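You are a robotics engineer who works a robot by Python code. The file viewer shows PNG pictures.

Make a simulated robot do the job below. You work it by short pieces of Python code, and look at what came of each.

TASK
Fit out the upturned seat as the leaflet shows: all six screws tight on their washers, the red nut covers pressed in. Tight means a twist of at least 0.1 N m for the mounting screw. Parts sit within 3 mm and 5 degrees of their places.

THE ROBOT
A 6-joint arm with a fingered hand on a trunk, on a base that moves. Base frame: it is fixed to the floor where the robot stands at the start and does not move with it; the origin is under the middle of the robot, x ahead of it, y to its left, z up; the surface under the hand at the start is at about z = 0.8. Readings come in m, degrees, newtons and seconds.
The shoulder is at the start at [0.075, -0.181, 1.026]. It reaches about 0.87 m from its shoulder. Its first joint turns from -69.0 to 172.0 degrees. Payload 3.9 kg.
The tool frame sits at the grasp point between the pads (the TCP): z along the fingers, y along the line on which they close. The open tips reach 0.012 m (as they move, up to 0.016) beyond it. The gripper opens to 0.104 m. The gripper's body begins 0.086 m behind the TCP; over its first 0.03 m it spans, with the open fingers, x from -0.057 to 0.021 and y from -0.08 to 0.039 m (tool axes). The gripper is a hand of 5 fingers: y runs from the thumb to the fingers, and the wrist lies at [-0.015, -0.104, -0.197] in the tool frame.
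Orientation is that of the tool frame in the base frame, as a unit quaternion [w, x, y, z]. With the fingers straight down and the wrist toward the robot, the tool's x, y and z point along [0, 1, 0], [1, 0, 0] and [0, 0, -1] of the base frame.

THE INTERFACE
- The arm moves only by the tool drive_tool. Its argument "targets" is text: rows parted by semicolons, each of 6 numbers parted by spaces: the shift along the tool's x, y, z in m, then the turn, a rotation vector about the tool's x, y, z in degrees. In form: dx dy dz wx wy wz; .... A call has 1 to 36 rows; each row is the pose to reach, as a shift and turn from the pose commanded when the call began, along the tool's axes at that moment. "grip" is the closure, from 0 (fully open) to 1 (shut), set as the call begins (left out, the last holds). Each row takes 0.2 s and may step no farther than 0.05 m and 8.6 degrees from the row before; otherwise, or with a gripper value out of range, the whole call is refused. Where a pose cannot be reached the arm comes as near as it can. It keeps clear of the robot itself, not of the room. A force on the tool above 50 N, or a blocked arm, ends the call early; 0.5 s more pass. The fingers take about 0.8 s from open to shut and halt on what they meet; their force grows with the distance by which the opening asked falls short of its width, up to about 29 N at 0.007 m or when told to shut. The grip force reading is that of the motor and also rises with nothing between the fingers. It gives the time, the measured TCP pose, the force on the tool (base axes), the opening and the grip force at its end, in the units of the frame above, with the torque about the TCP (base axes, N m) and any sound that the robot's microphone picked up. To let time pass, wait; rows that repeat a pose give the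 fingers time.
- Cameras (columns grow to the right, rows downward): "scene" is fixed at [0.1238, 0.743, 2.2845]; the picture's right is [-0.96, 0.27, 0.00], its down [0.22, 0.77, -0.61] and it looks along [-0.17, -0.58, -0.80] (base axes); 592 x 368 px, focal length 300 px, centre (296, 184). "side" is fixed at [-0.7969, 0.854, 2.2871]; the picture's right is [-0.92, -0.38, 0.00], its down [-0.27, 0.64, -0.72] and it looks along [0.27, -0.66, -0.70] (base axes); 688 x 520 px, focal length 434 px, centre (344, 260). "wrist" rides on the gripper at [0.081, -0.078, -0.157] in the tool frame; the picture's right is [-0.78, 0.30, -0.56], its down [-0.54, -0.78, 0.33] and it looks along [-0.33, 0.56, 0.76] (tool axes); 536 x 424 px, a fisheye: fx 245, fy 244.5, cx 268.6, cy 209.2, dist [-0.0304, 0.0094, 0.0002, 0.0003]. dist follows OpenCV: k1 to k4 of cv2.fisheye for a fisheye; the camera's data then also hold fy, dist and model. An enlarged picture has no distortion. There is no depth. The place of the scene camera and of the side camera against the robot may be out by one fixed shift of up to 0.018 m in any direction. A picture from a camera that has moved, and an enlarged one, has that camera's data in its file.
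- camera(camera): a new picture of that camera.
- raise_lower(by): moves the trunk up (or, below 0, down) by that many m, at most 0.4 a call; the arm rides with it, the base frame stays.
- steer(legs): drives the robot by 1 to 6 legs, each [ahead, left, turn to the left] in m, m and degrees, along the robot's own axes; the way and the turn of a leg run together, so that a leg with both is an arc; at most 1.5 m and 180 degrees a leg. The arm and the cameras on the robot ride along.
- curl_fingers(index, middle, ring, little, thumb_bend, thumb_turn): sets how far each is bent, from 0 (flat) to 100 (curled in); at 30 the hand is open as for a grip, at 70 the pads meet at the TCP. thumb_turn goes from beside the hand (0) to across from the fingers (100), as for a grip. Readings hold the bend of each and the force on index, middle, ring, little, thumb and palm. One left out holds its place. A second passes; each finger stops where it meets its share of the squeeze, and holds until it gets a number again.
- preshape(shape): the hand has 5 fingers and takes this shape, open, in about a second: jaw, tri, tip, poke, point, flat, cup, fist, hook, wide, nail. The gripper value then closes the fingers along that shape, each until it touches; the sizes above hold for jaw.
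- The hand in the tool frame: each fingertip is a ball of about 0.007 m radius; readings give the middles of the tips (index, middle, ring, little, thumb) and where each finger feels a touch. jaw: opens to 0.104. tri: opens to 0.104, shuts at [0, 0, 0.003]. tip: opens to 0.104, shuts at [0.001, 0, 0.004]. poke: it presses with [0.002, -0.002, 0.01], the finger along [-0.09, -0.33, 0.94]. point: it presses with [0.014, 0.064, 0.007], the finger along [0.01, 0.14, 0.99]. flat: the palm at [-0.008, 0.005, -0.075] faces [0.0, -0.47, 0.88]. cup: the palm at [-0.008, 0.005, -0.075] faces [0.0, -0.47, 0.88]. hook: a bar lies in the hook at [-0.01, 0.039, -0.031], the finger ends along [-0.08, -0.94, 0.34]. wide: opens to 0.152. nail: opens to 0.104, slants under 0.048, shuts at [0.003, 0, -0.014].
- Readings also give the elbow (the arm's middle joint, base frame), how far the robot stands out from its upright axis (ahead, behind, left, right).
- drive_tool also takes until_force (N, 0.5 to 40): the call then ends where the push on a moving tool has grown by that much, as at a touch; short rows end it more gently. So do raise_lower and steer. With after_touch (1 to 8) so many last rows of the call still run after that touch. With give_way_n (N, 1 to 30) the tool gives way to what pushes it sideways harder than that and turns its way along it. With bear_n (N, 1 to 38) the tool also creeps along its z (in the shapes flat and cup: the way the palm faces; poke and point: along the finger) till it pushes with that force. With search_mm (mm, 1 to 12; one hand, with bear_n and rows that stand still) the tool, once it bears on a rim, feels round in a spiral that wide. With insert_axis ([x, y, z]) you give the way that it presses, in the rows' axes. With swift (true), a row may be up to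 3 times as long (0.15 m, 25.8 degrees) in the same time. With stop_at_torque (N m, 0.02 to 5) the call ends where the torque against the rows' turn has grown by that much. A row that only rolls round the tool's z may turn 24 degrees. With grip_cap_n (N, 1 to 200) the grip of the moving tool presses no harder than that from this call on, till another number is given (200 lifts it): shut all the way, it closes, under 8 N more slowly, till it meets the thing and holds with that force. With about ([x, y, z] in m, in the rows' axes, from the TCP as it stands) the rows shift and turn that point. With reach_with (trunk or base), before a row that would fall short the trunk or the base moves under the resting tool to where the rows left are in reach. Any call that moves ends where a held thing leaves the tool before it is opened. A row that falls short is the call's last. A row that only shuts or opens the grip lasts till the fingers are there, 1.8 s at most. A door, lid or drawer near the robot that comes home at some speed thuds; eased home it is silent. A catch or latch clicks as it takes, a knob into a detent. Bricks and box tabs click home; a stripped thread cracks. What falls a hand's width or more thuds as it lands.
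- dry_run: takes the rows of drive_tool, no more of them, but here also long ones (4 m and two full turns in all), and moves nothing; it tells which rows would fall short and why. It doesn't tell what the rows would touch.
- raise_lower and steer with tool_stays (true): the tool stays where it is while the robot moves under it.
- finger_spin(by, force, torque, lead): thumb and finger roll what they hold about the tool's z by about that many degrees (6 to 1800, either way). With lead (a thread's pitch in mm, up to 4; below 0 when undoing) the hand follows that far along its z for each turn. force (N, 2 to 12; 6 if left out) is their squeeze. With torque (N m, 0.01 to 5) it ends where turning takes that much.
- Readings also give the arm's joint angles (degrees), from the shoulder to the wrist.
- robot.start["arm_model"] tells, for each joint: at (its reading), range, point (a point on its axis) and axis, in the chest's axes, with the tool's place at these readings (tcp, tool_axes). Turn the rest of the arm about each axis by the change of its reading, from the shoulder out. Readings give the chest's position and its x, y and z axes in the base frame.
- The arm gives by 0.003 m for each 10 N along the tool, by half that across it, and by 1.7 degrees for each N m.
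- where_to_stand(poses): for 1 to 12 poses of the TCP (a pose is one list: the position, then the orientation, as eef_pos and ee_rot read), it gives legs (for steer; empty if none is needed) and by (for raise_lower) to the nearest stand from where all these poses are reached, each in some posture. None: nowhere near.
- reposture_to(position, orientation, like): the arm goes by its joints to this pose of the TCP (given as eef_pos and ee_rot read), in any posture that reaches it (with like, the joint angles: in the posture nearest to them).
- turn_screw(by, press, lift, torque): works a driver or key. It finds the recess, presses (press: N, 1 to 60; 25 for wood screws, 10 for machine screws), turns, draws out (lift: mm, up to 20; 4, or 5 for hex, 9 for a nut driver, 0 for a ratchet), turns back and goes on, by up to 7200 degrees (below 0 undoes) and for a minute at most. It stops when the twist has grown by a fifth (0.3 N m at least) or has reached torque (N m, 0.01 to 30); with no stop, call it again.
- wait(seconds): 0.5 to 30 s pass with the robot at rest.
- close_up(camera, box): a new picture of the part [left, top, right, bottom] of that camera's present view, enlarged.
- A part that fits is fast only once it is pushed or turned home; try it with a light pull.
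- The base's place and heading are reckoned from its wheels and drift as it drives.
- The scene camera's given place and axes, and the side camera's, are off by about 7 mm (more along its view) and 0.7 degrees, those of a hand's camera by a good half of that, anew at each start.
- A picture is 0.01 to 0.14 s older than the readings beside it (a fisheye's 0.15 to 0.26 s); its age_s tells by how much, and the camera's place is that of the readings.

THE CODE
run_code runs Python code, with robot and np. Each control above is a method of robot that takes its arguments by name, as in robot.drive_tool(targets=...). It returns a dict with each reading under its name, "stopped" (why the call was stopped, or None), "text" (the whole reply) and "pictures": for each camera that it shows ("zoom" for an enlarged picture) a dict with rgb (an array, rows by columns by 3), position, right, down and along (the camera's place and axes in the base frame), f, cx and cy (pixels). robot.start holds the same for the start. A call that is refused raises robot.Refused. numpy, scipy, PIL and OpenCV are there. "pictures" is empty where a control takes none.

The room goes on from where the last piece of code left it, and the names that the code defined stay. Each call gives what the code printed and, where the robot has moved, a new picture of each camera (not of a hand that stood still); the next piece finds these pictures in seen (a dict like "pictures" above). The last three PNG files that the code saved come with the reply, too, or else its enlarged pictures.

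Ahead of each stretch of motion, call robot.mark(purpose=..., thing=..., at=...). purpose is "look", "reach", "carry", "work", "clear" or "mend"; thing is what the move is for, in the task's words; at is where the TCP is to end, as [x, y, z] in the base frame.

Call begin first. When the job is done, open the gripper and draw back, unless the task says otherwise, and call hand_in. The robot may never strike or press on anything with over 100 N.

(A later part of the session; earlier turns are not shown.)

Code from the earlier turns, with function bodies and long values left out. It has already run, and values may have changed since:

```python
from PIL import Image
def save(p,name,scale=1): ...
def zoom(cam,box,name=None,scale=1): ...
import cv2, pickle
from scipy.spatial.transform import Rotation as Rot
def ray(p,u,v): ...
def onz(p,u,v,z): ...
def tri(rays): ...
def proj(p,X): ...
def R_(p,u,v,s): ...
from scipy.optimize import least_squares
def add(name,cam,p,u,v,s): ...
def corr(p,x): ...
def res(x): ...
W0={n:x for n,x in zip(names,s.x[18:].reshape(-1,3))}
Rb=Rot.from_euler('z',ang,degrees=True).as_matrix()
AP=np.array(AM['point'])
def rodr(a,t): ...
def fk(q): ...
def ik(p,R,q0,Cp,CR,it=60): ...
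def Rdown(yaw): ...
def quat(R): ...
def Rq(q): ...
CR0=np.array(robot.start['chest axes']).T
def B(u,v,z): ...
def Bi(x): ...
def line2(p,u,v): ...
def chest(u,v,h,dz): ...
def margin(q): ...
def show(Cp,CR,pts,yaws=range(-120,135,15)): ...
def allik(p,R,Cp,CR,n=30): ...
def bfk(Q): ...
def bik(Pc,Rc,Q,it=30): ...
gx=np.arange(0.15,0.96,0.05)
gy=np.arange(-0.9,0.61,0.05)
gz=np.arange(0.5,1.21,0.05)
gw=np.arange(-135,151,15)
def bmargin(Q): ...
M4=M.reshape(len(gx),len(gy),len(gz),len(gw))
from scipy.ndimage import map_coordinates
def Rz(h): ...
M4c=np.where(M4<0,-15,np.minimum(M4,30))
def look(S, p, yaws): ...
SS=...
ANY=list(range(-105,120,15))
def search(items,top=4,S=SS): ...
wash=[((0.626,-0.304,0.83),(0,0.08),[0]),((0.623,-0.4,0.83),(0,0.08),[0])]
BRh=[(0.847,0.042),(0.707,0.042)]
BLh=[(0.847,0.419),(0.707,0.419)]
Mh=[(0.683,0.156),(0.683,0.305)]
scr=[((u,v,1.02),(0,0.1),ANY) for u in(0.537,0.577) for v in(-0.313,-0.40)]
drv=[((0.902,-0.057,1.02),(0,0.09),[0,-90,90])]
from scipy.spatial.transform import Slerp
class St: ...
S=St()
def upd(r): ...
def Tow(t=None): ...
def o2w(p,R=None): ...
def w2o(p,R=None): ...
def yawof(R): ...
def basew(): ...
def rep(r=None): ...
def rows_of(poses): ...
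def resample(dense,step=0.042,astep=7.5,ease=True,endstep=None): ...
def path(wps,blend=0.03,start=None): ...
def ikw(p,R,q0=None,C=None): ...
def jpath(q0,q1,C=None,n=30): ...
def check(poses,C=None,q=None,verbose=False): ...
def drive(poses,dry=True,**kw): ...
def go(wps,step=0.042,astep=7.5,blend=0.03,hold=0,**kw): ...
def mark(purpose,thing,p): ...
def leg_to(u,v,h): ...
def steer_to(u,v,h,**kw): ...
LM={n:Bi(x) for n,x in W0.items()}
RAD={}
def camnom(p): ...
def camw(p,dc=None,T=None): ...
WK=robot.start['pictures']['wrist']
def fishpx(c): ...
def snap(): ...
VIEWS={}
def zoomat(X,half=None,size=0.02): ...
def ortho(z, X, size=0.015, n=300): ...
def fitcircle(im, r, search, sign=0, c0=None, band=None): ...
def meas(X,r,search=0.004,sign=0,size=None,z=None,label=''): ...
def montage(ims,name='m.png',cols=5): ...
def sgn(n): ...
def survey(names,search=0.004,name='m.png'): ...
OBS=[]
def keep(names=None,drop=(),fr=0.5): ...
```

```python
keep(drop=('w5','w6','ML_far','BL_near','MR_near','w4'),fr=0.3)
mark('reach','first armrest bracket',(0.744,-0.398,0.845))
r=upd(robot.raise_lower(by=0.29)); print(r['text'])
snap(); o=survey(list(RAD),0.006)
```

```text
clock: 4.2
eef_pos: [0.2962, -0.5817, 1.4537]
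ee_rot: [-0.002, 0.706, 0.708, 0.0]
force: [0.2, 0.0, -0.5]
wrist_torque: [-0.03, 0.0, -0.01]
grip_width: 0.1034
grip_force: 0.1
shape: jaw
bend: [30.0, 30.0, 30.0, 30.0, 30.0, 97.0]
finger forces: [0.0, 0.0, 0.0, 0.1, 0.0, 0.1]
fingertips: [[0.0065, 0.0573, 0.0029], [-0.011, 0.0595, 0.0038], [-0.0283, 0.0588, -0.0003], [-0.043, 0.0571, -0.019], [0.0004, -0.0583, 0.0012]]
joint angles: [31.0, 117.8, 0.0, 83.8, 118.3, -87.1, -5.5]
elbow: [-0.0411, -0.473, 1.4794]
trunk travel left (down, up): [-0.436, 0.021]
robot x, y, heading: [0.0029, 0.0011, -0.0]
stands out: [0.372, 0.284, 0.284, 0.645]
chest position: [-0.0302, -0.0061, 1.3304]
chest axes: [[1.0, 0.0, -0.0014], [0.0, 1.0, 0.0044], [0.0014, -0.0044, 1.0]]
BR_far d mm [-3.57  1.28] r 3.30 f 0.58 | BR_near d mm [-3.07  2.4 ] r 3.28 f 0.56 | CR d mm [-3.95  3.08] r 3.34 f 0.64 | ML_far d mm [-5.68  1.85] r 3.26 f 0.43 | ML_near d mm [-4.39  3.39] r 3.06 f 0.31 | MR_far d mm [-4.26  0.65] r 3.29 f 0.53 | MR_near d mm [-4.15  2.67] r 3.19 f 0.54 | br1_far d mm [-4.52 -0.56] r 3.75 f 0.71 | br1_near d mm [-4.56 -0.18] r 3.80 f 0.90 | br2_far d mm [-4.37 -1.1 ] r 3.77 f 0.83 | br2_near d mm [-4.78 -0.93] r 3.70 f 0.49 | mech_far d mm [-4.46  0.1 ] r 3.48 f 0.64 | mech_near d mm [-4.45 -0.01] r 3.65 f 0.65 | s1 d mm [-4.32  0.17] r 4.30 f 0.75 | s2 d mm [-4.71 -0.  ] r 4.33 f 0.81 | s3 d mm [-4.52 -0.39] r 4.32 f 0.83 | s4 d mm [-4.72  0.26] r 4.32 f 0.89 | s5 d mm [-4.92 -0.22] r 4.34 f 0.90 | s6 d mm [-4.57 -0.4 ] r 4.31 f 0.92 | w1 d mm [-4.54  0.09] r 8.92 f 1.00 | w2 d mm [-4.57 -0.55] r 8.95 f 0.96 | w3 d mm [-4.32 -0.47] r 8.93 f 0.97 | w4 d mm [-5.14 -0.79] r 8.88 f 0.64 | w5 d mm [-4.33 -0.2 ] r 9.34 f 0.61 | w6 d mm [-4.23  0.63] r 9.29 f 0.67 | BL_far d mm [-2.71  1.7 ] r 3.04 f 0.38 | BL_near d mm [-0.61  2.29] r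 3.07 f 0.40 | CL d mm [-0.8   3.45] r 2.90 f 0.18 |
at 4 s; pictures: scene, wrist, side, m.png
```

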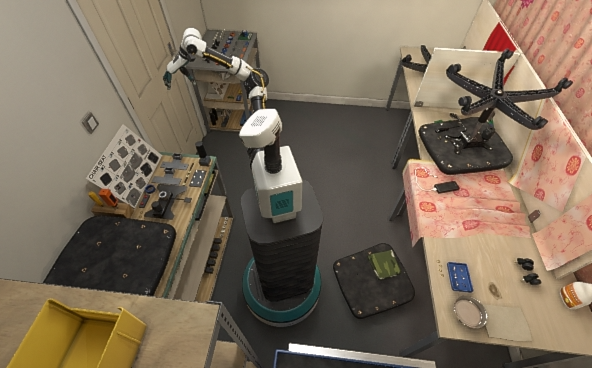

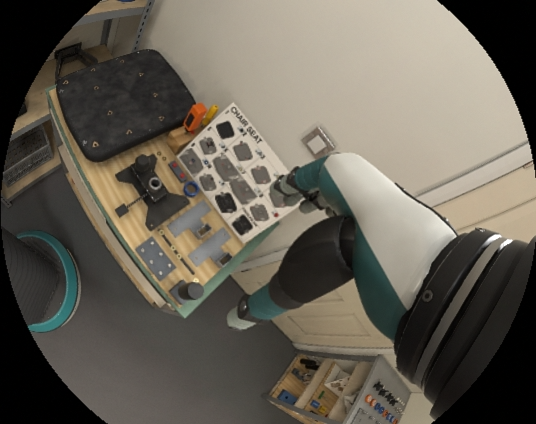

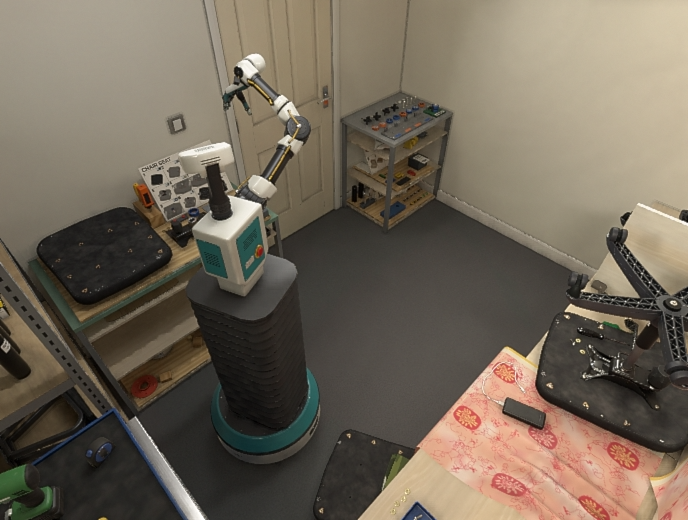

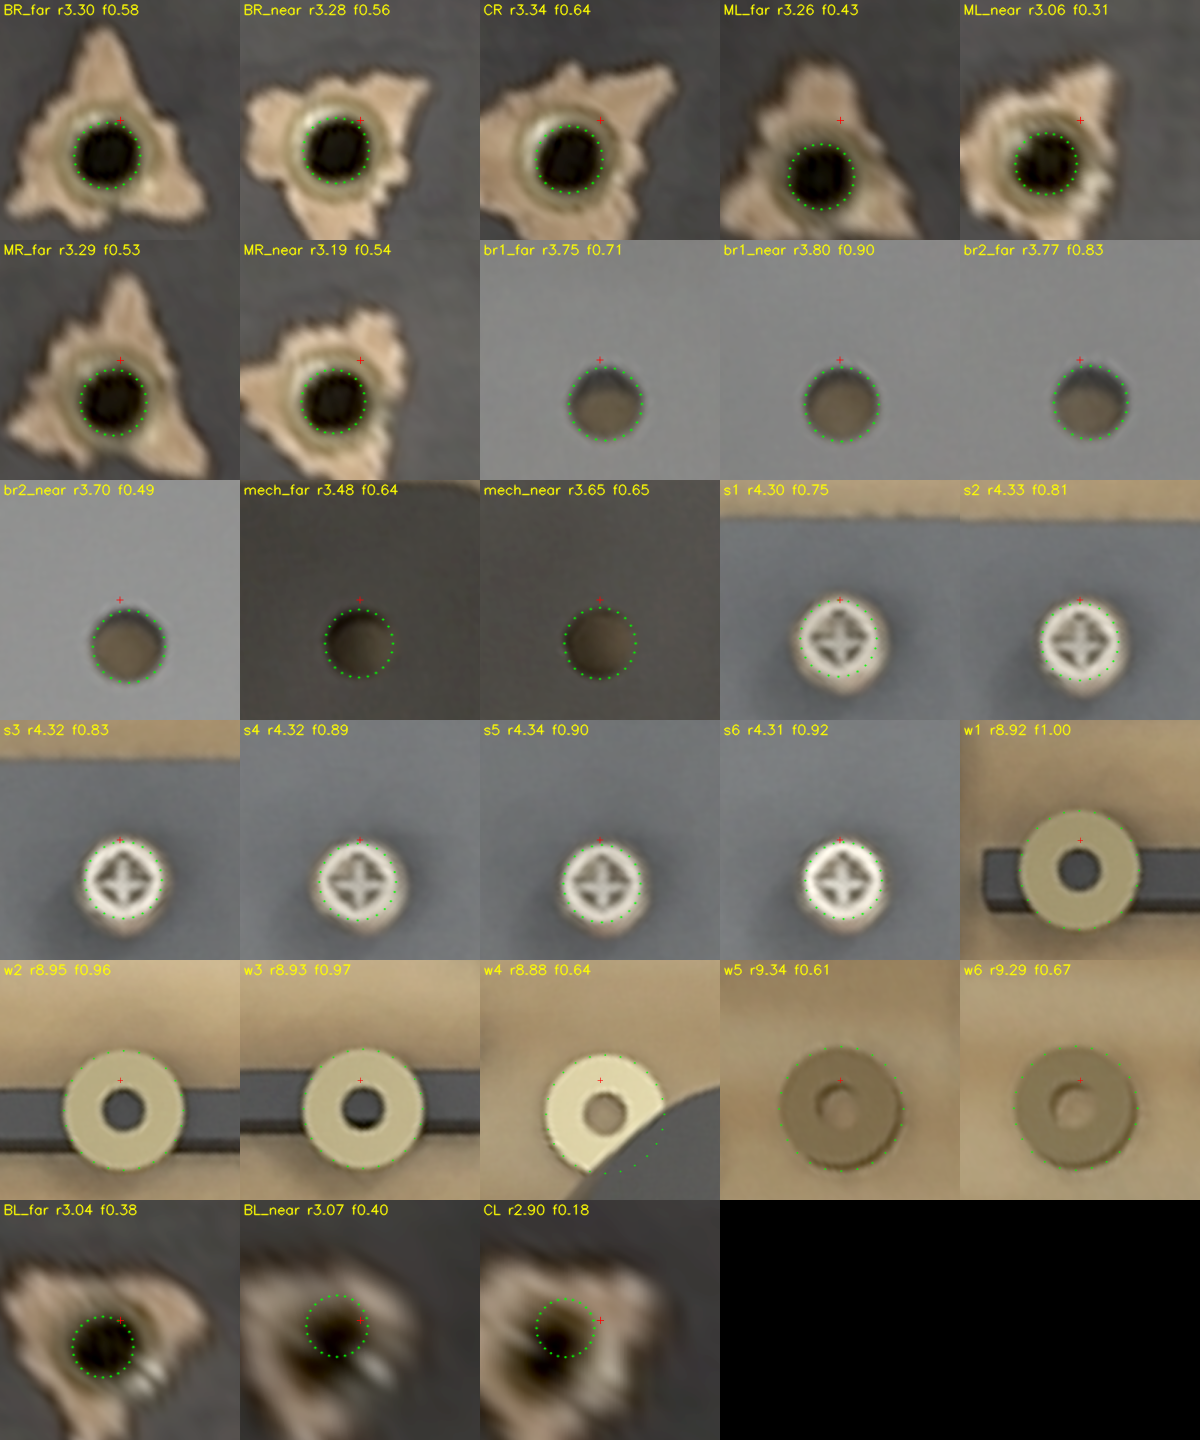

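```python
keep(drop=('w5','w6','BL_near','CL','w4'),fr=0.3)
Zsh=zoom('wrist',[30,0,190,130],'a.png',2); Zsh['stand']=0
S.cz=np.array([-0.033,-0.007,1.3304]); S.cR=S.CR.copy()
def chest(u,v,h,dz=None): return np.array([u,v,0])+Rz(h)@S.cz,Rz(h)@S.cR
def look(S_,p,yaws):
    c,s=np.cos(np.radians(S_[:,2])),np.sin(np.radians(S_[:,2])); du=p[0]-S_[:,0]; dv=p[1]-S_[:,1]
    sh=S.cz+S.cR@AP[1]-(np.array([0.035,0,1.035])+CR0@AP[1])
    x=c*du+s*dv-sh[0]; y=-s*du+c*dv-sh[1]; z=p[2]-sh[2]+0*x
    return np.array([map_coordinates(M4c,[(x-gx[0])/0.05,(y-gy[0])/0.05,(z-gz[0])/0.05,(w-S_[:,2]-gw[0])/15],order=1,cval=-15) for w in yaws]).T
SS=np.array(np.meshgrid(np.arange(0.0,0.166,0.02),np.arange(-0.5,0.19,0.02),np.arange(-20,91,5),[0],indexing='ij')).reshape(4,-1).T
def search(items,top=4,S_=None):
    S_=SS if S_ is None else S_; sc=np.full(len(S_),99.); det=[]
    for p,dzs,yaws in items:
        m=np.min([look(S_,(p[0],p[1],p[2]+d),yaws) for d in dzs],0); det.append(m); sc=np.minimum(sc,m.max(1))
    for i in np.argsort(-sc)[:top]: print(S_[i,:3].round(2),round(sc[i],1),[it[2][int(np.argmax(d[i]))] for it,d in zip(items,det)])
print('br1+R'); search([((0.744,-0.398,0.845),(0,0.12),[-90]),((0.777,-0.035,0.92),(0,0.06),[-90])])
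print('br2+R'); search([((0.738,-0.52,0.845),(0,0.12),[-90]),((0.777,-0.035,0.92),(0,0.06),[-90])])
print('L'); search([((0.777,0.497,0.92),(0,0.06),[90])])
for st in [(0.15,0.04,15),(0.14,0.02,20),(0.14,0.0,20)]:
    C=chest(*st); print(st)
    for p in [(0.744,-0.398,0.845),(0.744,-0.398,0.97),(0.76,-0.2,0.98),(0.777,-0.035,0.97),(0.777,-0.035,0.92)]:
        q,e=ikw(p,-90,np.array([50,20,0,50,-20,-90,90.]),C); print(p,q.round(0),round(e,4))
```

```text
br1+R
[ 0.16  0.06 15.  ] 9.5 [-90, -90]
[ 0.16  0.08 15.  ] 9.5 [-90, -90]
[ 0.16  0.1  15.  ] 9.4 [-90, -90]
[ 0.16  0.04 15.  ] 9.3 [-90, -90]
br2+R
[ 0.16  0.02 15.  ] 5.6 [-90, -90]
[ 0.16  0.   20.  ] 4.1 [-90, -90]
[ 0.16  0.02 20.  ] 3.9 [-90, -90]
[ 0.16  0.04 20.  ] 3.6 [-90, -90]
L
[ 0.14  0.14 80.  ] 30.0 [90]
[ 0.14  0.08 80.  ] 30.0 [90]
[ 0.14  0.16 80.  ] 30.0 [90]
[ 0.16  0.18 75.  ] 30.0 [90]
(0.15, 0.04, 15)
(0.744, -0.398, 0.845) [ 38.  24.   0.  34. -19. -75.  95.] 0.0
(0.744, -0.398, 0.97) [ 35.  29.   0.  61. -14. -98.  86.] 0.0
(0.76, -0.2, 0.98) [  42.    6.    0.   60.  -33. -107.   92.] 0.0
(0.777, -0.035, 0.97) [  56.  -10.    0.   32.  -40. -102.  110.] 0.0002
(0.777, -0.035, 0.92) [ 58. -10.   0.  18. -38. -93. 118.] 0.0002
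(0.14, 0.02, 20)
(0.744, -0.398, 0.845) [ 32.  27.   0.  41. -15. -80.  97.] 0.0
(0.744, -0.398, 0.97) [  31.   33.    0.   65.   -9. -101.   90.] 0.0001
(0.76, -0.2, 0.98) [  41.   10.    0.   62.  -30. -109.   94.] 0.0
(0.777, -0.035, 0.97) [  56.   -7.    0.   32.  -38. -104.  112.] 0.0001
(0.777, -0.035, 0.92) [ 59.  -6.   0.  17. -36. -94. 119.] 0.0001
(0.14, 0.0, 20)
(0.744, -0.398, 0.845) [ 32.  25.   0.  43. -16. -82.  98.] 0.0
(0.744, -0.398, 0.97) [  31.   31.    0.   67.  -11. -103.   90.] 0.0
(0.76, -0.2, 0.98) [  41.    7.    0.   61.  -32. -110.   96.] 0.0
(0.777, -0.035, 0.97) [  59.   -8.    0.   26.  -37. -102.  115.] 0.0
(0.777, -0.035, 0.92) [ 65.  -8.   0.   5. -36. -90. 124.] 0.0025
at 4 s; pictures: a.png
```

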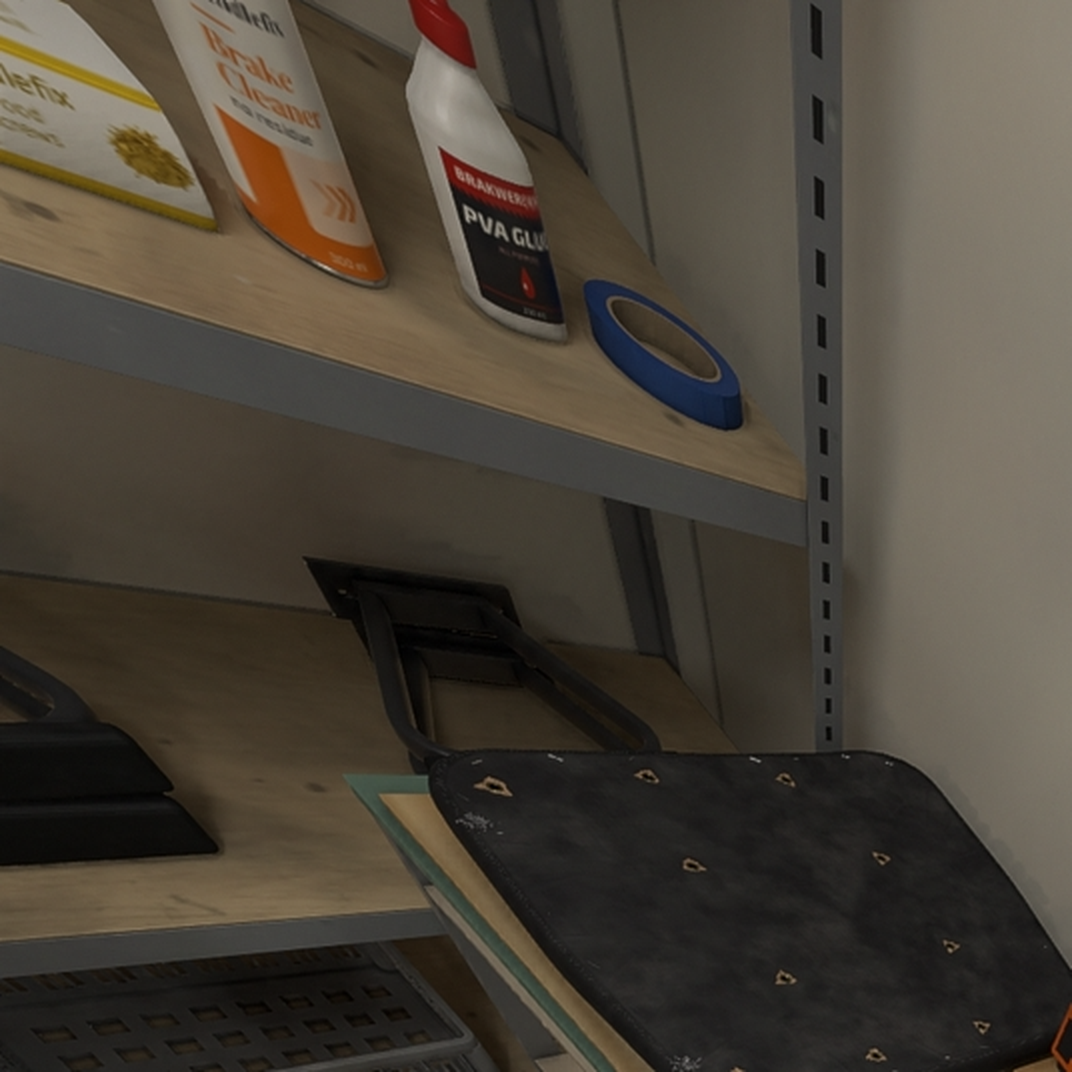

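```python
def rayw(z,u,v,s=1):
    o,Rc=camw(z); c=np.array([((u+.5)/s-.5-z['cx'])/z['f'],((v+.5)/s-.5-z['cy'])/z['f'],1]); d=Rc@c; return o,d/np.linalg.norm(d)
def onv(z,u,v,s,k,val):
    o,d=rayw(z,u,v,s); return o+d*(val-o[k])/d[k]
for px in [(0,264),(805,497),(805,545),(0,342),(0,941),(425,910),(840,400)]: print(px,onv(Zsh,*px,2,1,0.555))
st=(0.15,0.06,15); C=chest(*st)
qh,e=ikw((0.744,-0.398,0.93),-90,np.array([50,20,0,50,-20,-90,90.]),C)
D=jpath(S.q,qh,C); 
for p,R in D[::3]+D[-1:]: print(p.round(3),round(yawof(R)),R[:,2].round(2))
print(len(resample(D)), leg_to(*st))
```

```text
(0, 264) [0.5012 0.555  1.1006]
(805, 497) [0.9631 0.555  1.1014]
(805, 545) [0.9608 0.555  1.0591]
(0, 342) [0.4797 0.555  1.0625]
(0, 941) [0.2255 0.555  0.6122]
(425, 910) [0.4962 0.555  0.6063]
(840, 400) [1.0015 0.555  1.186 ]
[ 0.581 -0.423  1.456] 15 [-0.  0. -1.]
[ 0.612 -0.467  1.413] 2 [-0.01  0.07 -1.  ]
[ 0.64  -0.502  1.361] -11 [-0.01  0.14 -0.99]
[ 0.666 -0.527  1.302] -24 [-0.01  0.2  -0.98]
[ 0.688 -0.541  1.238] -37 [-0.    0.24 -0.97]
[ 0.706 -0.543  1.173] -49 [ 0.01  0.25 -0.97]
[ 0.719 -0.532  1.108] -61 [ 0.01  0.25 -0.97]
[ 0.729 -0.509  1.048] -71 [ 0.01  0.21 -0.98]
[ 0.736 -0.476  0.995] -80 [ 0.    0.15 -0.99]
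[ 0.741 -0.432  0.952] -87 [-0.    0.07 -1.  ]
[ 0.744 -0.398  0.93 ] -90 [ 0.  0. -1.]
18 [0.1585628860438951, 0.007975426038431925, -7.040723132392113]
at 4 s; pictures: none, as the robot has not moved
```

```python
steer_to(*st); snap(); o=survey(list(RAD),0.012)
```

```text
t 6.0 stopped: None | tcp [ 0.5828 -0.4282  1.4544] yaw 15.0 z [-0.004  0.006 -1.   ] F [-0.7, -0.2, 0.6] T [0.0, -0.02, -0.02] w 0.1034 gf 0.2 ff [0.1, 0.0, 0.0, 0.0, 0.0, 0.0] q [ 31. 118.   0.  84. 118. -87.  -6.] 
base [ 0.1482  0.06   14.8407]
BR_far d mm [-2.31  3.63] r 3.35 f 0.64 | BR_near d mm [-2.8   4.56] r 3.30 f 0.58 | CR d mm [-4.33  5.53] r 3.42 f 0.68 | ML_far d mm [-3.11  6.32] r 3.29 f 0.50 | ML_near d mm [-3.53  7.66] r 3.15 f 0.35 | MR_far d mm [-2.19  4.05] r 3.34 f 0.57 | MR_near d mm [-3.84  6.02] r 3.23 f 0.50 | br1_far d mm [-4.59  0.68] r 3.78 f 0.67 | br1_near d mm [-5.63  0.81] r 3.35 f 0.56 | br2_far d mm [-4.89 -0.03] r 3.82 f 0.92 | br2_near d mm [-5.96  0.01] r 3.35 f 0.47 | mech_far d mm [-4.6   1.08] r 3.61 f 0.76 | mech_near d mm [-5.04  1.67] r 3.59 f 0.72 | s1 d mm [-5.48  1.84] r 4.31 f 0.99 | s2 d mm [-5.92  1.6 ] r 4.31 f 0.97 | s3 d mm [-5.8   0.95] r 4.34 f 1.00 | s4 d mm [-5.8   1.82] r 4.33 f 0.97 | s5 d mm [-6.23  1.59] r 4.32 f 0.99 | s6 d mm [-5.75  1.09] r 4.33 f 1.00 | w1 d mm [-5.24  1.25] r 8.96 f 1.00 | w2 d mm [-5.44  1.01] r 8.94 f 1.00 | w3 d mm [-5.32  1.06] r 8.94 f 1.00 | w4 d mm [-6.4   0.63] r 8.89 f 1.00 | w5 d mm [-3.78  1.8 ] r 9.33 f 0.79 | w6 d mm [-3.58  2.86] r 9.34 f 0.81 | BL_far d mm [-0.21  8.42] r 3.24 f 0.22 | BL_near d mm [-1.21  8.42] r 3.20 f 0.28 | CL d mm [-2.8   9.41] r 3.13 f 0.38 |
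at 6 s; pictures: scene, wrist, side, m.png
```

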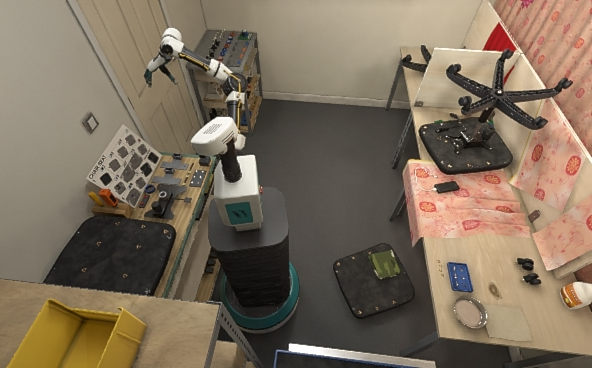

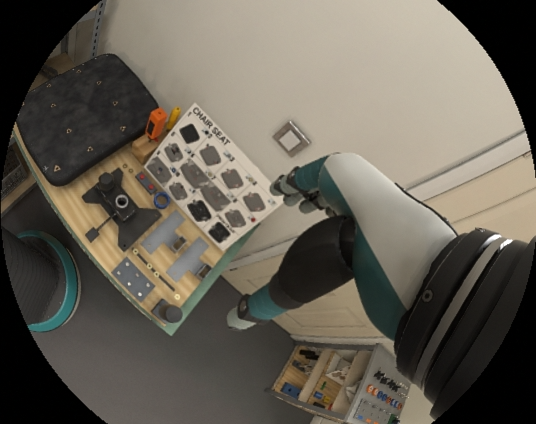

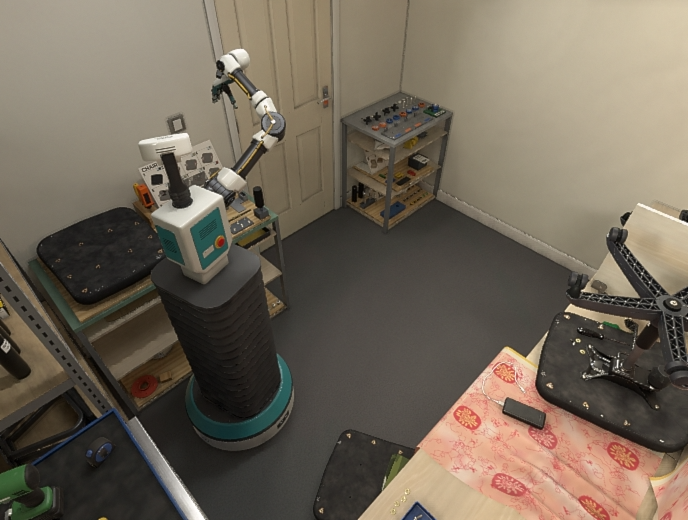

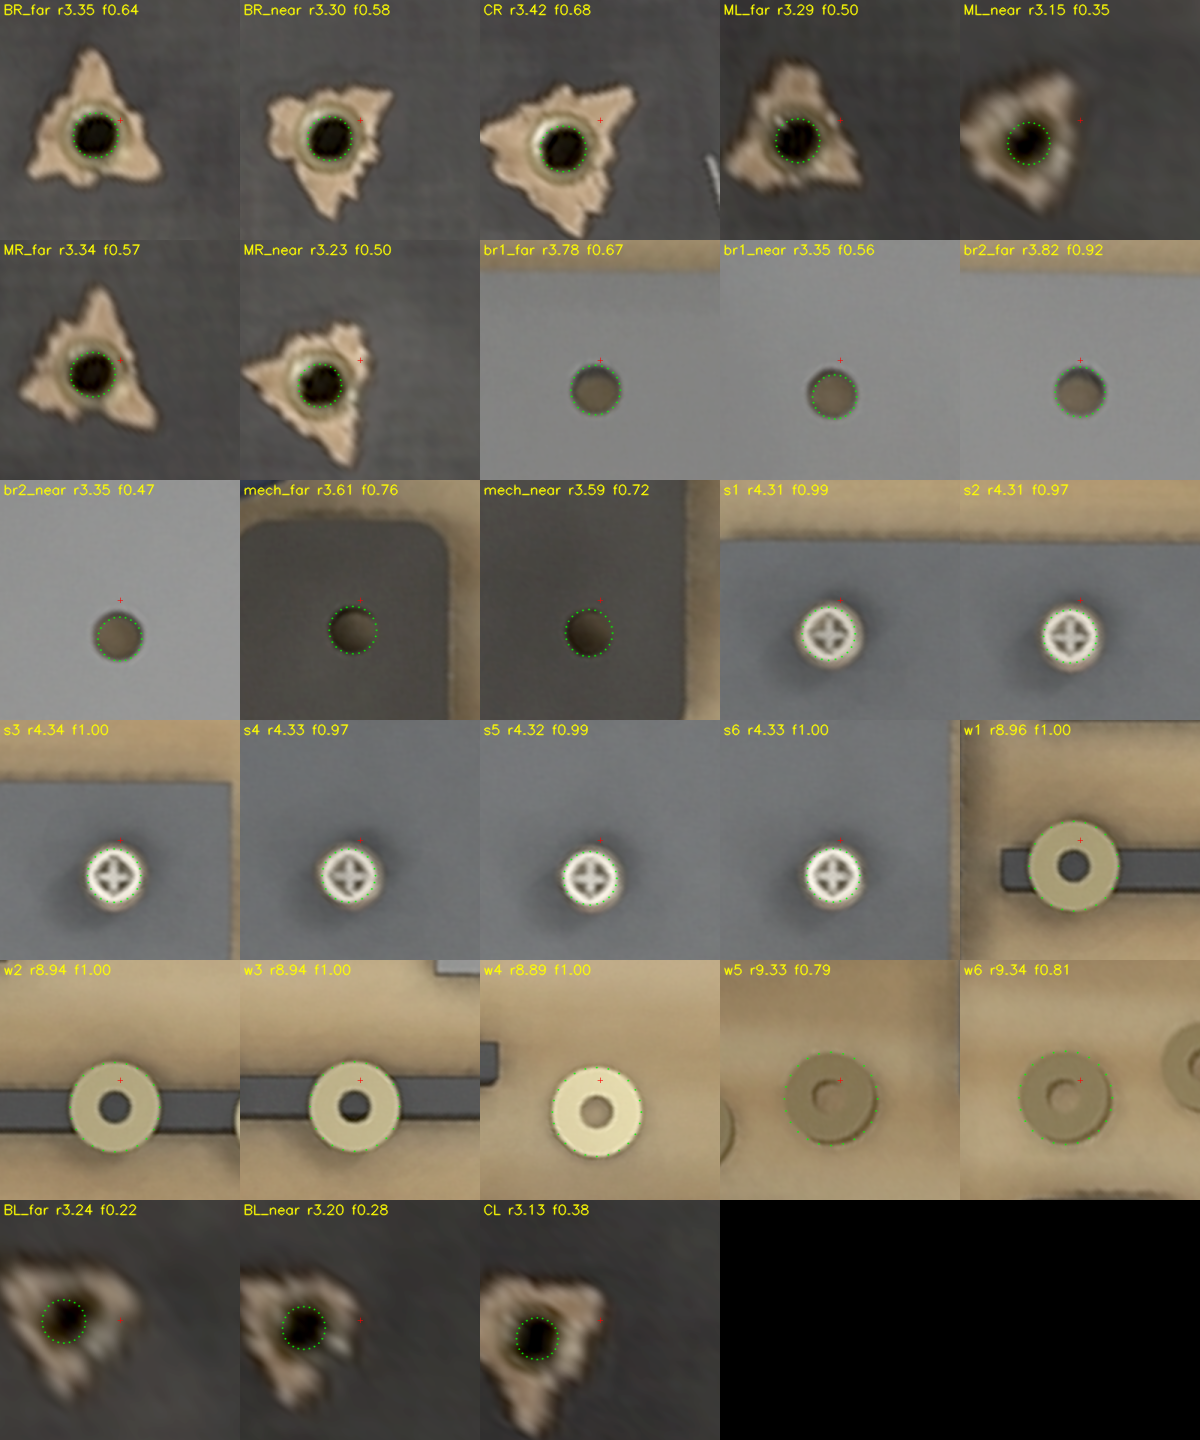

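```python
keep(drop=('w5','w6','br1_near','br2_near'),fr=0.2)
for n in RAD:
    if n[:2]=='br': RAD[n]=0.00375
    elif n[:4]=='mech': RAD[n]=0.00355
    elif n[0]=='s': RAD[n]=0.0043
    elif n[0]!='w': RAD[n]=0.0033
from scipy.sparse import lil_matrix
PRI={n:LM[n].copy() for n in LM}
SEAT=['BR_far','BR_near','CR','ML_far','ML_near','MR_far','MR_near','BL_far','BL_near','CL']
GROUPS=[SEAT,['s1','s2','s3','s4','s5','s6'],['br1_far','br1_near','br2_far','br2_near'],['w1','w2','w3']]
def ba(verbose=True):
    ns=sorted(set(o[0] for o in OBS)); vs=sorted(set(o[1] for o in OBS)); ss=sorted(set(VIEWS[v]['stand'] for v in vs))
    ni=np.array([ns.index(o[0]) for o in OBS]); vi=np.array([vs.index(o[1]) for o in OBS]); D=np.array([o[2] for o in OBS]); dist=np.array([o[3] for o in OBS])
    si=np.array([ss.index(VIEWS[v]['stand']) for v in vs]); On=np.array([camnom(VIEWS[v])[0] for v in vs]); Rn=np.array([camnom(VIEWS[v])[1] for v in vs])
    sig=0.00008+dist*0.0004; a,b,c=6,6+6*len(ss),6+6*len(ss)+6*len(vs); P0=np.array([PRI[n] for n in ns])
    gi=[[ns.index(n) for n in g if n in ns] for g in GROUPS]
    def f(x,parts=False):
        dc=x[:6]; T=x[a:b].reshape(-1,6); V=x[b:c].reshape(-1,6); X=x[c:].reshape(-1,3)
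        A=(Rot.from_rotvec(T[:,3:]).as_matrix()@Rb.T)[si]
        o=np.einsum('nij,nj->ni',A,On+Rn@dc[:3])+T[si,:3]+V[:,:3]; Rc=Rot.from_rotvec(V[:,3:]).as_matrix()@A@Rn@Rot.from_rotvec(dc[3:]).as_matrix()
        e=np.cross(X[ni]-o[vi],np.einsum('nij,nj->ni',Rc[vi],D))
        if parts: return e,V
        r=[(e/sig[:,None]).ravel(),dc[:3]/0.004,dc[3:]/0.007,(V[:,:3]/0.0003).ravel(),(V[:,3:]/0.0008).ravel(),((X-P0)/0.02).ravel()]
        r+=[T[0]/1e-5,(np.diff(T,axis=0)[:,[0,1,5]]/np.array([0.01,0.01,0.02])).ravel(),(T[:,2]/0.0002),(T[:,3:5]/0.0003).ravel()]
        r+=[(X[g,2]-X[g,2].mean())/0.0002 for g in gi if len(g)>1]
        return np.concatenate(r)
    x0=np.r_[S.dc,np.concatenate([S.T[s] for s in ss]),np.concatenate([VIEWS[v].get('dv',np.zeros(6)) for v in vs]),np.concatenate([LM[n] for n in ns])]
    s=least_squares(f,x0,loss='soft_l1',f_scale=2,x_scale=0.001,max_nfev=25); x=s.x; S.dc=x[:6]
    for k,s_ in enumerate(ss): S.T[s_]=x[a+6*k:a+6*k+6]
    for k,v in enumerate(vs): VIEWS[v]['dv']=x[b+6*k:b+6*k+6]
    for k,n in enumerate(ns): LM[n]=x[c+3*k:c+3*k+3]
    e,V=f(x,True); cov=np.linalg.inv(s.jac.T@s.jac); sd=np.sqrt(np.diag(cov))
    print('dc',(S.dc*1000).round(2),'sd',(sd[:6]*1000).round(2),'rms mm %.2f'%(1000*np.sqrt((e**2).sum(1).mean())),'T',(S.T[S.stand]*1000).round(1))
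    if verbose:
        for k,v in enumerate(vs): print(' view',v,'dv',(V[k]*1000).round(2),'rms %.2f'%(1000*np.sqrt((e[vi==k]**2).sum(1).mean())),(vi==k).sum())
        for k,n in enumerate(ns): print(' ',n,LM[n],(sd[c+3*k:c+3*k+3]*1000).round(1))
ba(False)
r=upd(robot.preshape(shape='tri')); print(r['fingertips'])
C=o2w(S.Cp,S.CR)
qh,e=ikw((0.742,-0.398,0.93),-90,np.array([50,20,0,50,-20,-90,90.]))
qm,e=ikw((0.69,-0.44,1.10),-45,(S.q+2*qh)/3); print(qm,e,qh)
D=jpath(S.q,qm); ps_=resample(D); print(check(ps_),len(ps_))
drive(ps_,grip=0.45); snap(); o=survey(list(RAD),0.008)
```

```text
dc [-0.    3.   -3.75  7.55  8.64  0.41] sd [3.04 3.04 3.26 3.71 2.68 4.65] rms mm 0.15 T [ 2.4 -0.7 -0.  -0.1  0.1  1.8]
[[0.0073, 0.0585, 0.0028], [-0.0093, 0.0595, 0.0044], [-0.0243, -0.0087, -0.053], [-0.0367, -0.0082, -0.0564], [0.0005, -0.0598, 0.0024]]
[  2.8676  72.0263   0.     103.3348  41.89   -86.279   70.6423] 0.05298241602239899 [ 32.6741  29.6458   0.      55.9158 -12.3644 -90.9916  87.8175]
{'margin': np.float64(25.8), 'err': np.float64(0.0002), 'elbow_z': np.float64(1.232), 'maxdq': 9, 'q': array([  3.,  72.,   0., 103.,  42., -86.,  71.])} 12
t 8.9 stopped: None | tcp [ 0.6796 -0.4289  1.2418] yaw -19.7 z [-0.206  0.02  -0.978] F [-0.4, 0.1, 0.4] T [0.01, -0.04, -0.01] w 0.0564 gf 0.1 ff [0.1, 0.0, 0.1, 0.0, 0.0, 0.0] q [ 20.  89.   0.  96.  72. -92.  36.] 
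BR_far d mm [ 4.26 -1.77] r 3.40 f 0.54 | br1_far d mm [ 5.27 -1.21] r 3.84 f 0.97 | br1_near d mm [ 5.37 -1.16] r 3.86 f 1.00 | br2_far d mm [ 5.61 -1.28] r 3.87 f 0.96 | br2_near d mm [ 5.57 -1.33] r 3.85 f 1.00 | mech_far d mm [ 5.24 -0.96] r 3.62 f 0.68 | mech_near d mm [ 5.16 -1.2 ] r 3.60 f 1.00 | s1 d mm [ 5.22 -1.08] r 4.39 f 1.00 | s2 d mm [ 5.16 -1.37] r 4.38 f 1.00 | s3 d mm [ 5.27 -1.27] r 4.39 f 1.00 | s4 d mm [ 5.24 -1.18] r 4.41 f 1.00 | s5 d mm [ 5.13 -1.32] r 4.40 f 1.00 | s6 d mm [ 5.1  -1.53] r 4.39 f 1.00 | w1 d mm [ 5.29 -1.19] r 9.05 f 1.00 | w2 d mm [ 5.35 -1.22] r 9.04 f 1.00 | w3 d mm [ 5.33 -1.15] r 9.03 f 1.00 | w4 d mm [ 6.11 -1.56] r 8.95 f 1.00 | w5 d mm [8.53 0.99] r 9.60 f 0.35 | w6 d mm [9.84 0.86] r 9.32 f 0.40 |
at 9 s; pictures: scene, wrist, side, m.png
```

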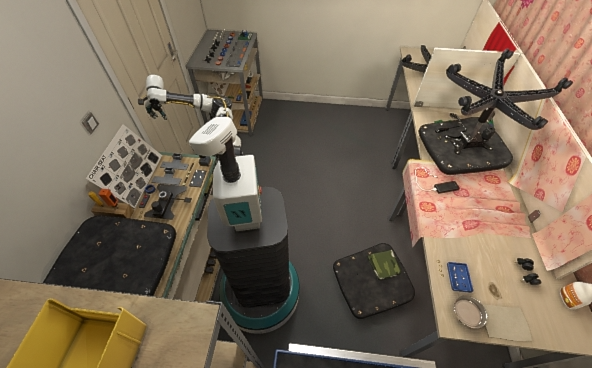

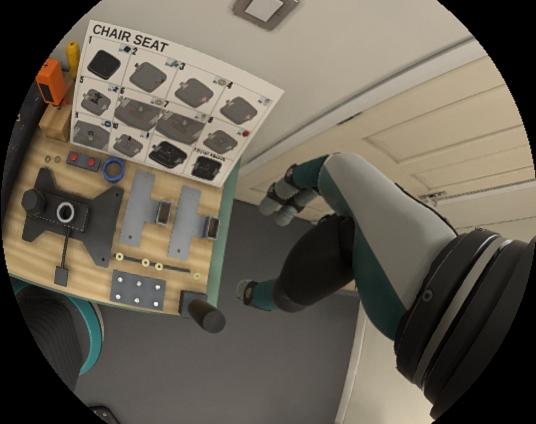

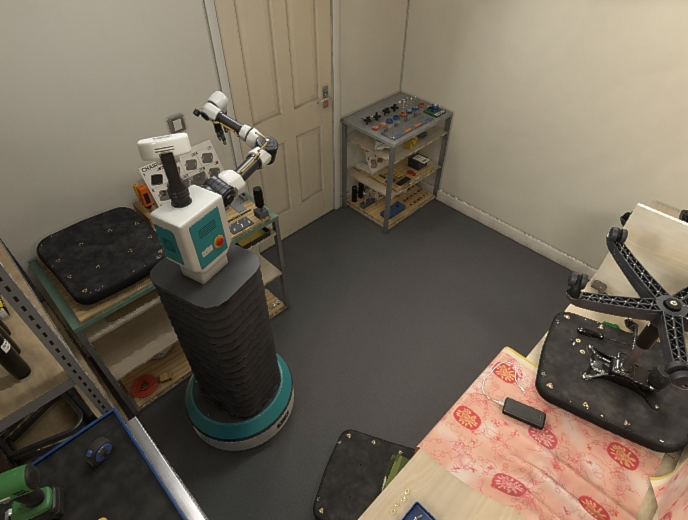

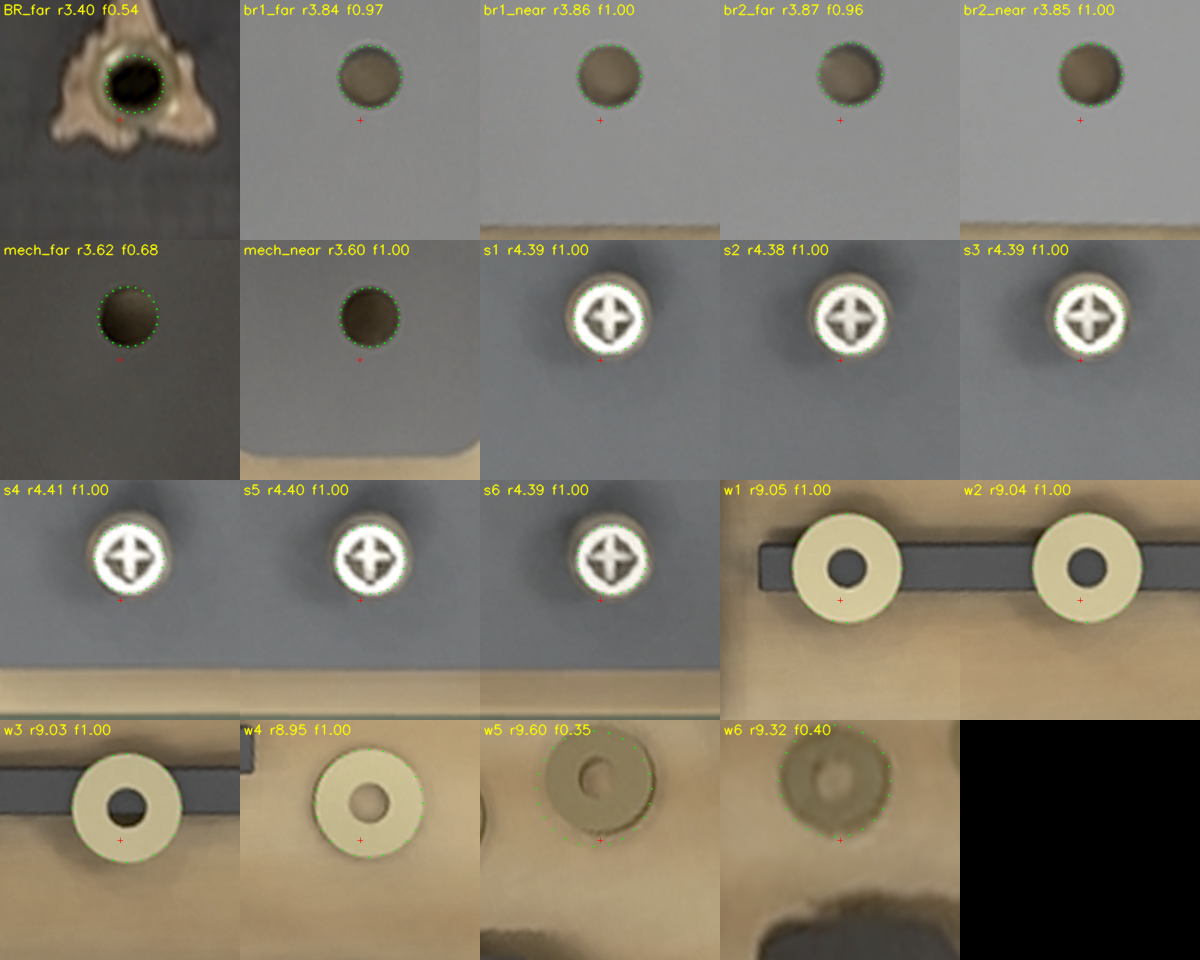

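```python
print(S.r['text']); print(ps_[-1][0],yawof(ps_[-1][1]),ps_[-1][1][:,2]); print(jpath(S.q,S.q,n=2)[0][0])
keep(drop=('w5','w6')); ba()
```

```text
clock: 8.9
eef_pos: [0.4658, -0.6519, 1.2419]
ee_rot: [-0.082, 0.907, 0.408, -0.064]
force: [-0.4, 0.1, 0.4]
wrist_torque: [0.01, -0.04, -0.01]
grip_width: 0.0564
grip_force: 0.1
shape: tri
bend: [48.0, 48.0, 95.0, 96.0, 48.0, 100.0]
finger forces: [0.1, 0.0, 0.1, 0.0, 0.0, 0.0]
fingertips: [[0.0099, 0.0359, 0.0049], [-0.0088, 0.0357, 0.005], [-0.0257, -0.0064, -0.0557], [-0.0362, -0.0077, -0.0607], [0.0002, -0.0363, 0.0029]]
joint angles: [20.4, 88.7, 0.0, 95.7, 72.5, -91.9, 35.8]
elbow: [0.1414, -0.5157, 1.3368]
out of reach, approached as far as the arm can: row 7 (row 7: the arm can't take that pose from this posture; short by 0.01 m and 1.0 degrees)
joints allow a turn about the tool's z of: [120.0, 0.0]
trunk travel left (down, up): [-0.435, 0.023]
robot x, y, heading: [0.1601, -0.0, -7.2]
stands out: [0.442, 0.321, 0.284, 0.679]
chest position: [0.1332, -0.0039, 1.3321]
chest axes: [[0.9923, -0.124, -0.0019], [0.124, 0.9923, 0.0043], [0.0013, -0.0045, 1.0]]
[ 0.7004 -0.3952  1.0866] -43.92109019051425 [-0.0558  0.045  -0.9974]
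[ 0.6769 -0.4267  1.2457]
dc [ 3.48  7.71 -0.56 10.23  7.59 -3.76] sd [2.58 2.   2.3  3.39 2.   4.15] rms mm 0.15 T [ 2.4  0.7 -0.  -0.   0.1  1.5]
 view 1 dv [-0.07 -0.03  0.11  0.31  0.27  0.08] rms 0.10 21
 view 2 dv [ 0.04  0.04  0.    0.53 -0.52 -0.02] rms 0.17 23
 view 3 dv [ 0.11 -0.05  0.01 -1.36 -0.47  0.25] rms 0.18 24
 view 4 dv [-0.11  0.05 -0.1   0.52  0.42 -0.36] rms 0.12 17
  BL_far [0.8502 0.4244 0.8958] [4.7 3.  3. ]
  BL_near [0.7091 0.4224 0.8958] [4.7 2.6 3. ]
  BR_far [0.8524 0.0428 0.8958] [2.9 2.7 3. ]
  BR_near [0.7108 0.042  0.8958] [2.9 2.2 3. ]
  CL [0.5786 0.4053 0.8958] [4.5 2.5 3. ]
  CR [0.5804 0.0559 0.8958] [2.9 2.  3. ]
  ML_far [0.8923 0.3037 0.8958] [4.1 3.  3. ]
  ML_near [0.6831 0.3069 0.8958] [4.1 2.4 3. ]
  MR_far [0.8929 0.1631 0.8958] [3.5 2.9 3. ]
  MR_near [0.6841 0.1569 0.8958] [3.4 2.2 3. ]
  br1_far [ 0.8216 -0.3257  0.8221] [1.7 2.3 2.9]
  br1_near [ 0.6801 -0.3265  0.822 ] [1.6 1.9 2.9]
  br2_far [ 0.8163 -0.4503  0.8221] [1.7 2.3 2.9]
  br2_near [ 0.6747 -0.449   0.822 ] [1.6 1.9 2.9]
  mech_far [ 0.7658 -0.2718  0.834 ] [1.8 2.2 3. ]
  mech_near [ 0.6152 -0.2726  0.8341] [1.7 1.8 3. ]
  s1 [ 0.5803 -0.3199  0.8372] [1.6 1.7 2.9]
  s2 [ 0.5805 -0.365   0.8372] [1.5 1.7 2.9]
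  s3 [ 0.5807 -0.41    0.8372] [1.5 1.7 2.9]
  s4 [ 0.5402 -0.32    0.8372] [1.6 1.7 2.9]
  s5 [ 0.5403 -0.3652  0.8372] [1.5 1.7 2.9]
  s6 [ 0.5406 -0.4103  0.8373] [1.5 1.6 2.9]
  w1 [ 0.6304 -0.3096  0.8266] [1.6 1.8 2.9]
  w2 [ 0.6307 -0.3737  0.8266] [1.5 1.8 2.9]
  w3 [ 0.6282 -0.4073  0.8266] [1.5 1.7 2.9]
  w4 [ 0.6221 -0.5054  0.8207] [1.6 1.8 3.5]
at 9 s; pictures: none, as the robot has not moved
```

```python
def detJ(q):
    x,R,ps,ax=fk(q); return np.linalg.det(np.vstack([np.cross(ax,x-ps).T,ax.T]))*1000
def check(poses,C=None,q=None,verbose=False):
    q=S.q.copy() if q is None else q; Cp,CR=C or o2w(S.Cp,S.CR); mm=99; me=0; ez=9; dq=0; ds=[detJ(q)]
    for p,R in poses:
        q1,e=ik(p,R,q,Cp,CR); dq=max(dq,np.abs(q1-q).max()); q=q1; mm=min(mm,margin(q)); me=max(me,e); el=Cp+CR@fk(q)[2][2]; ez=min(ez,el[2]); ds.append(detJ(q))
        if verbose: print(p.round(3),round(yawof(R)),q.round(0),round(e,4),el.round(2),round(ds[-1],1))
    return 'margin %.0f err %.4f elbow_z %.2f maxdq %.0f det %.0f..%.0f q %s'%(mm,me,ez,dq,min(ds),max(ds),q.round(0))
def drive(poses,dry=True,**kw):
    t=rows_of(poses)
    if dry:
        d=robot.dry_run(targets=t)['text']
        if not d.startswith('every row is in reach'): print('DRY:',d); raise RuntimeError('dry run')
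    r=upd(robot.drive_tool(targets=t,**kw)); rep(); extra(r); return r
STD={'clock','eef_pos','ee_rot','force','wrist_torque','grip_width','grip_force','shape','bend','finger forces','fingertips','joint angles','elbow','trunk travel left (down, up)','robot x, y, heading','stands out','chest position','chest axes','joints allow a turn about the tool\'s z of'}
def extra(r):
    for l in r['text'].split('\n'):
        if l.split(':')[0] not in STD and not l.startswith('at '): print('   >',l)
tp=(0.750,-0.403,0.97)
qh,e=ikw(tp,-90,np.array([50,20,0,50,-20,-90,90.])); print(qh,e)
for t_,(p,R) in zip(np.linspace(0,1,9),jpath(S.q,qh,n=9)): print(p.round(3),round(yawof(R)),R[:,2].round(2),round(detJ(S.q+t_*(qh-S.q)),1))
po,Ro=w2o(np.array(tp),Rdown(-90))
r=upd(robot.reposture_to(position=[float(a) for a in po],orientation=[float(a) for a in quat(Ro)],like=[float(a) for a in qh])); rep(); extra(r)
snap(); o=survey(list(RAD),0.006)
```

```text
[ 35.4761  31.2575   0.      58.0551 -11.929  -94.9775  84.8428] 2.929081224918077e-05
[ 0.677 -0.426  1.246] -20 [-0.2   0.02 -0.98] 1.3
[ 0.696 -0.451  1.219] -30 [-0.14  0.08 -0.99] -2.0
[ 0.711 -0.47   1.186] -41 [-0.08  0.12 -0.99] -5.7
[ 0.723 -0.482  1.148] -51 [-0.03  0.14 -0.99] -9.8
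[ 0.731 -0.484  1.108] -61 [-0.    0.15 -0.99] -14.2
[ 0.738 -0.478  1.068] -70 [ 0.02  0.14 -0.99] -18.7
[ 0.742 -0.462  1.03 ] -78 [ 0.02  0.11 -0.99] -23.1
[ 0.746 -0.436  0.997] -85 [ 0.01  0.06 -1.  ] -27.4
[ 0.75  -0.403  0.97 ] -90 [ 0.  0. -1.] -31.1
t 12.6 stopped: None | tcp [ 0.7494 -0.4045  0.9695] yaw -89.8 z [-0.     0.002 -1.   ] F [-0.7, 0.3, -0.1] T [0.01, 0.02, -0.03] w 0.0568 gf 0.2 ff [0.1, 0.1, 0.0, 0.0, 0.1, 0.0] q [ 35.  32.   0.  60. -12. -96.  84.] 
br1_far d mm [-1.83  1.48] r 3.67 f 0.76 | br1_near d mm [-2.98  1.64] r 3.94 f 0.96 | br2_far d mm [-2.42  0.55] r 3.88 f 0.92 | br2_near d mm [-3.23  0.6 ] r 3.87 f 1.00 | mech_far d mm [-2.38  1.83] r 3.69 f 0.92 | mech_near d mm [-3.3   2.14] r 3.68 f 0.99 | s1 d mm [-3.89  1.81] r 4.41 f 0.99 | s2 d mm [-3.99  1.47] r 4.42 f 1.00 | s3 d mm [-4.19  0.92] r 4.42 f 1.00 | s4 d mm [-4.08  1.75] r 4.41 f 0.93 | s5 d mm [-4.39  1.48] r 4.42 f 0.92 | s6 d mm [-4.49  0.93] r 4.42 f 0.93 | w1 d mm [-3.34  1.83] r 9.10 f 1.00 | w2 d mm [-3.72  1.22] r 9.13 f 1.00 | w3 d mm [-3.88  1.08] r 9.07 f 0.56 | w4 d mm [-2.65  1.06] r 9.14 f 0.51 |
at 13 s; pictures: scene, wrist, side, m.png
```

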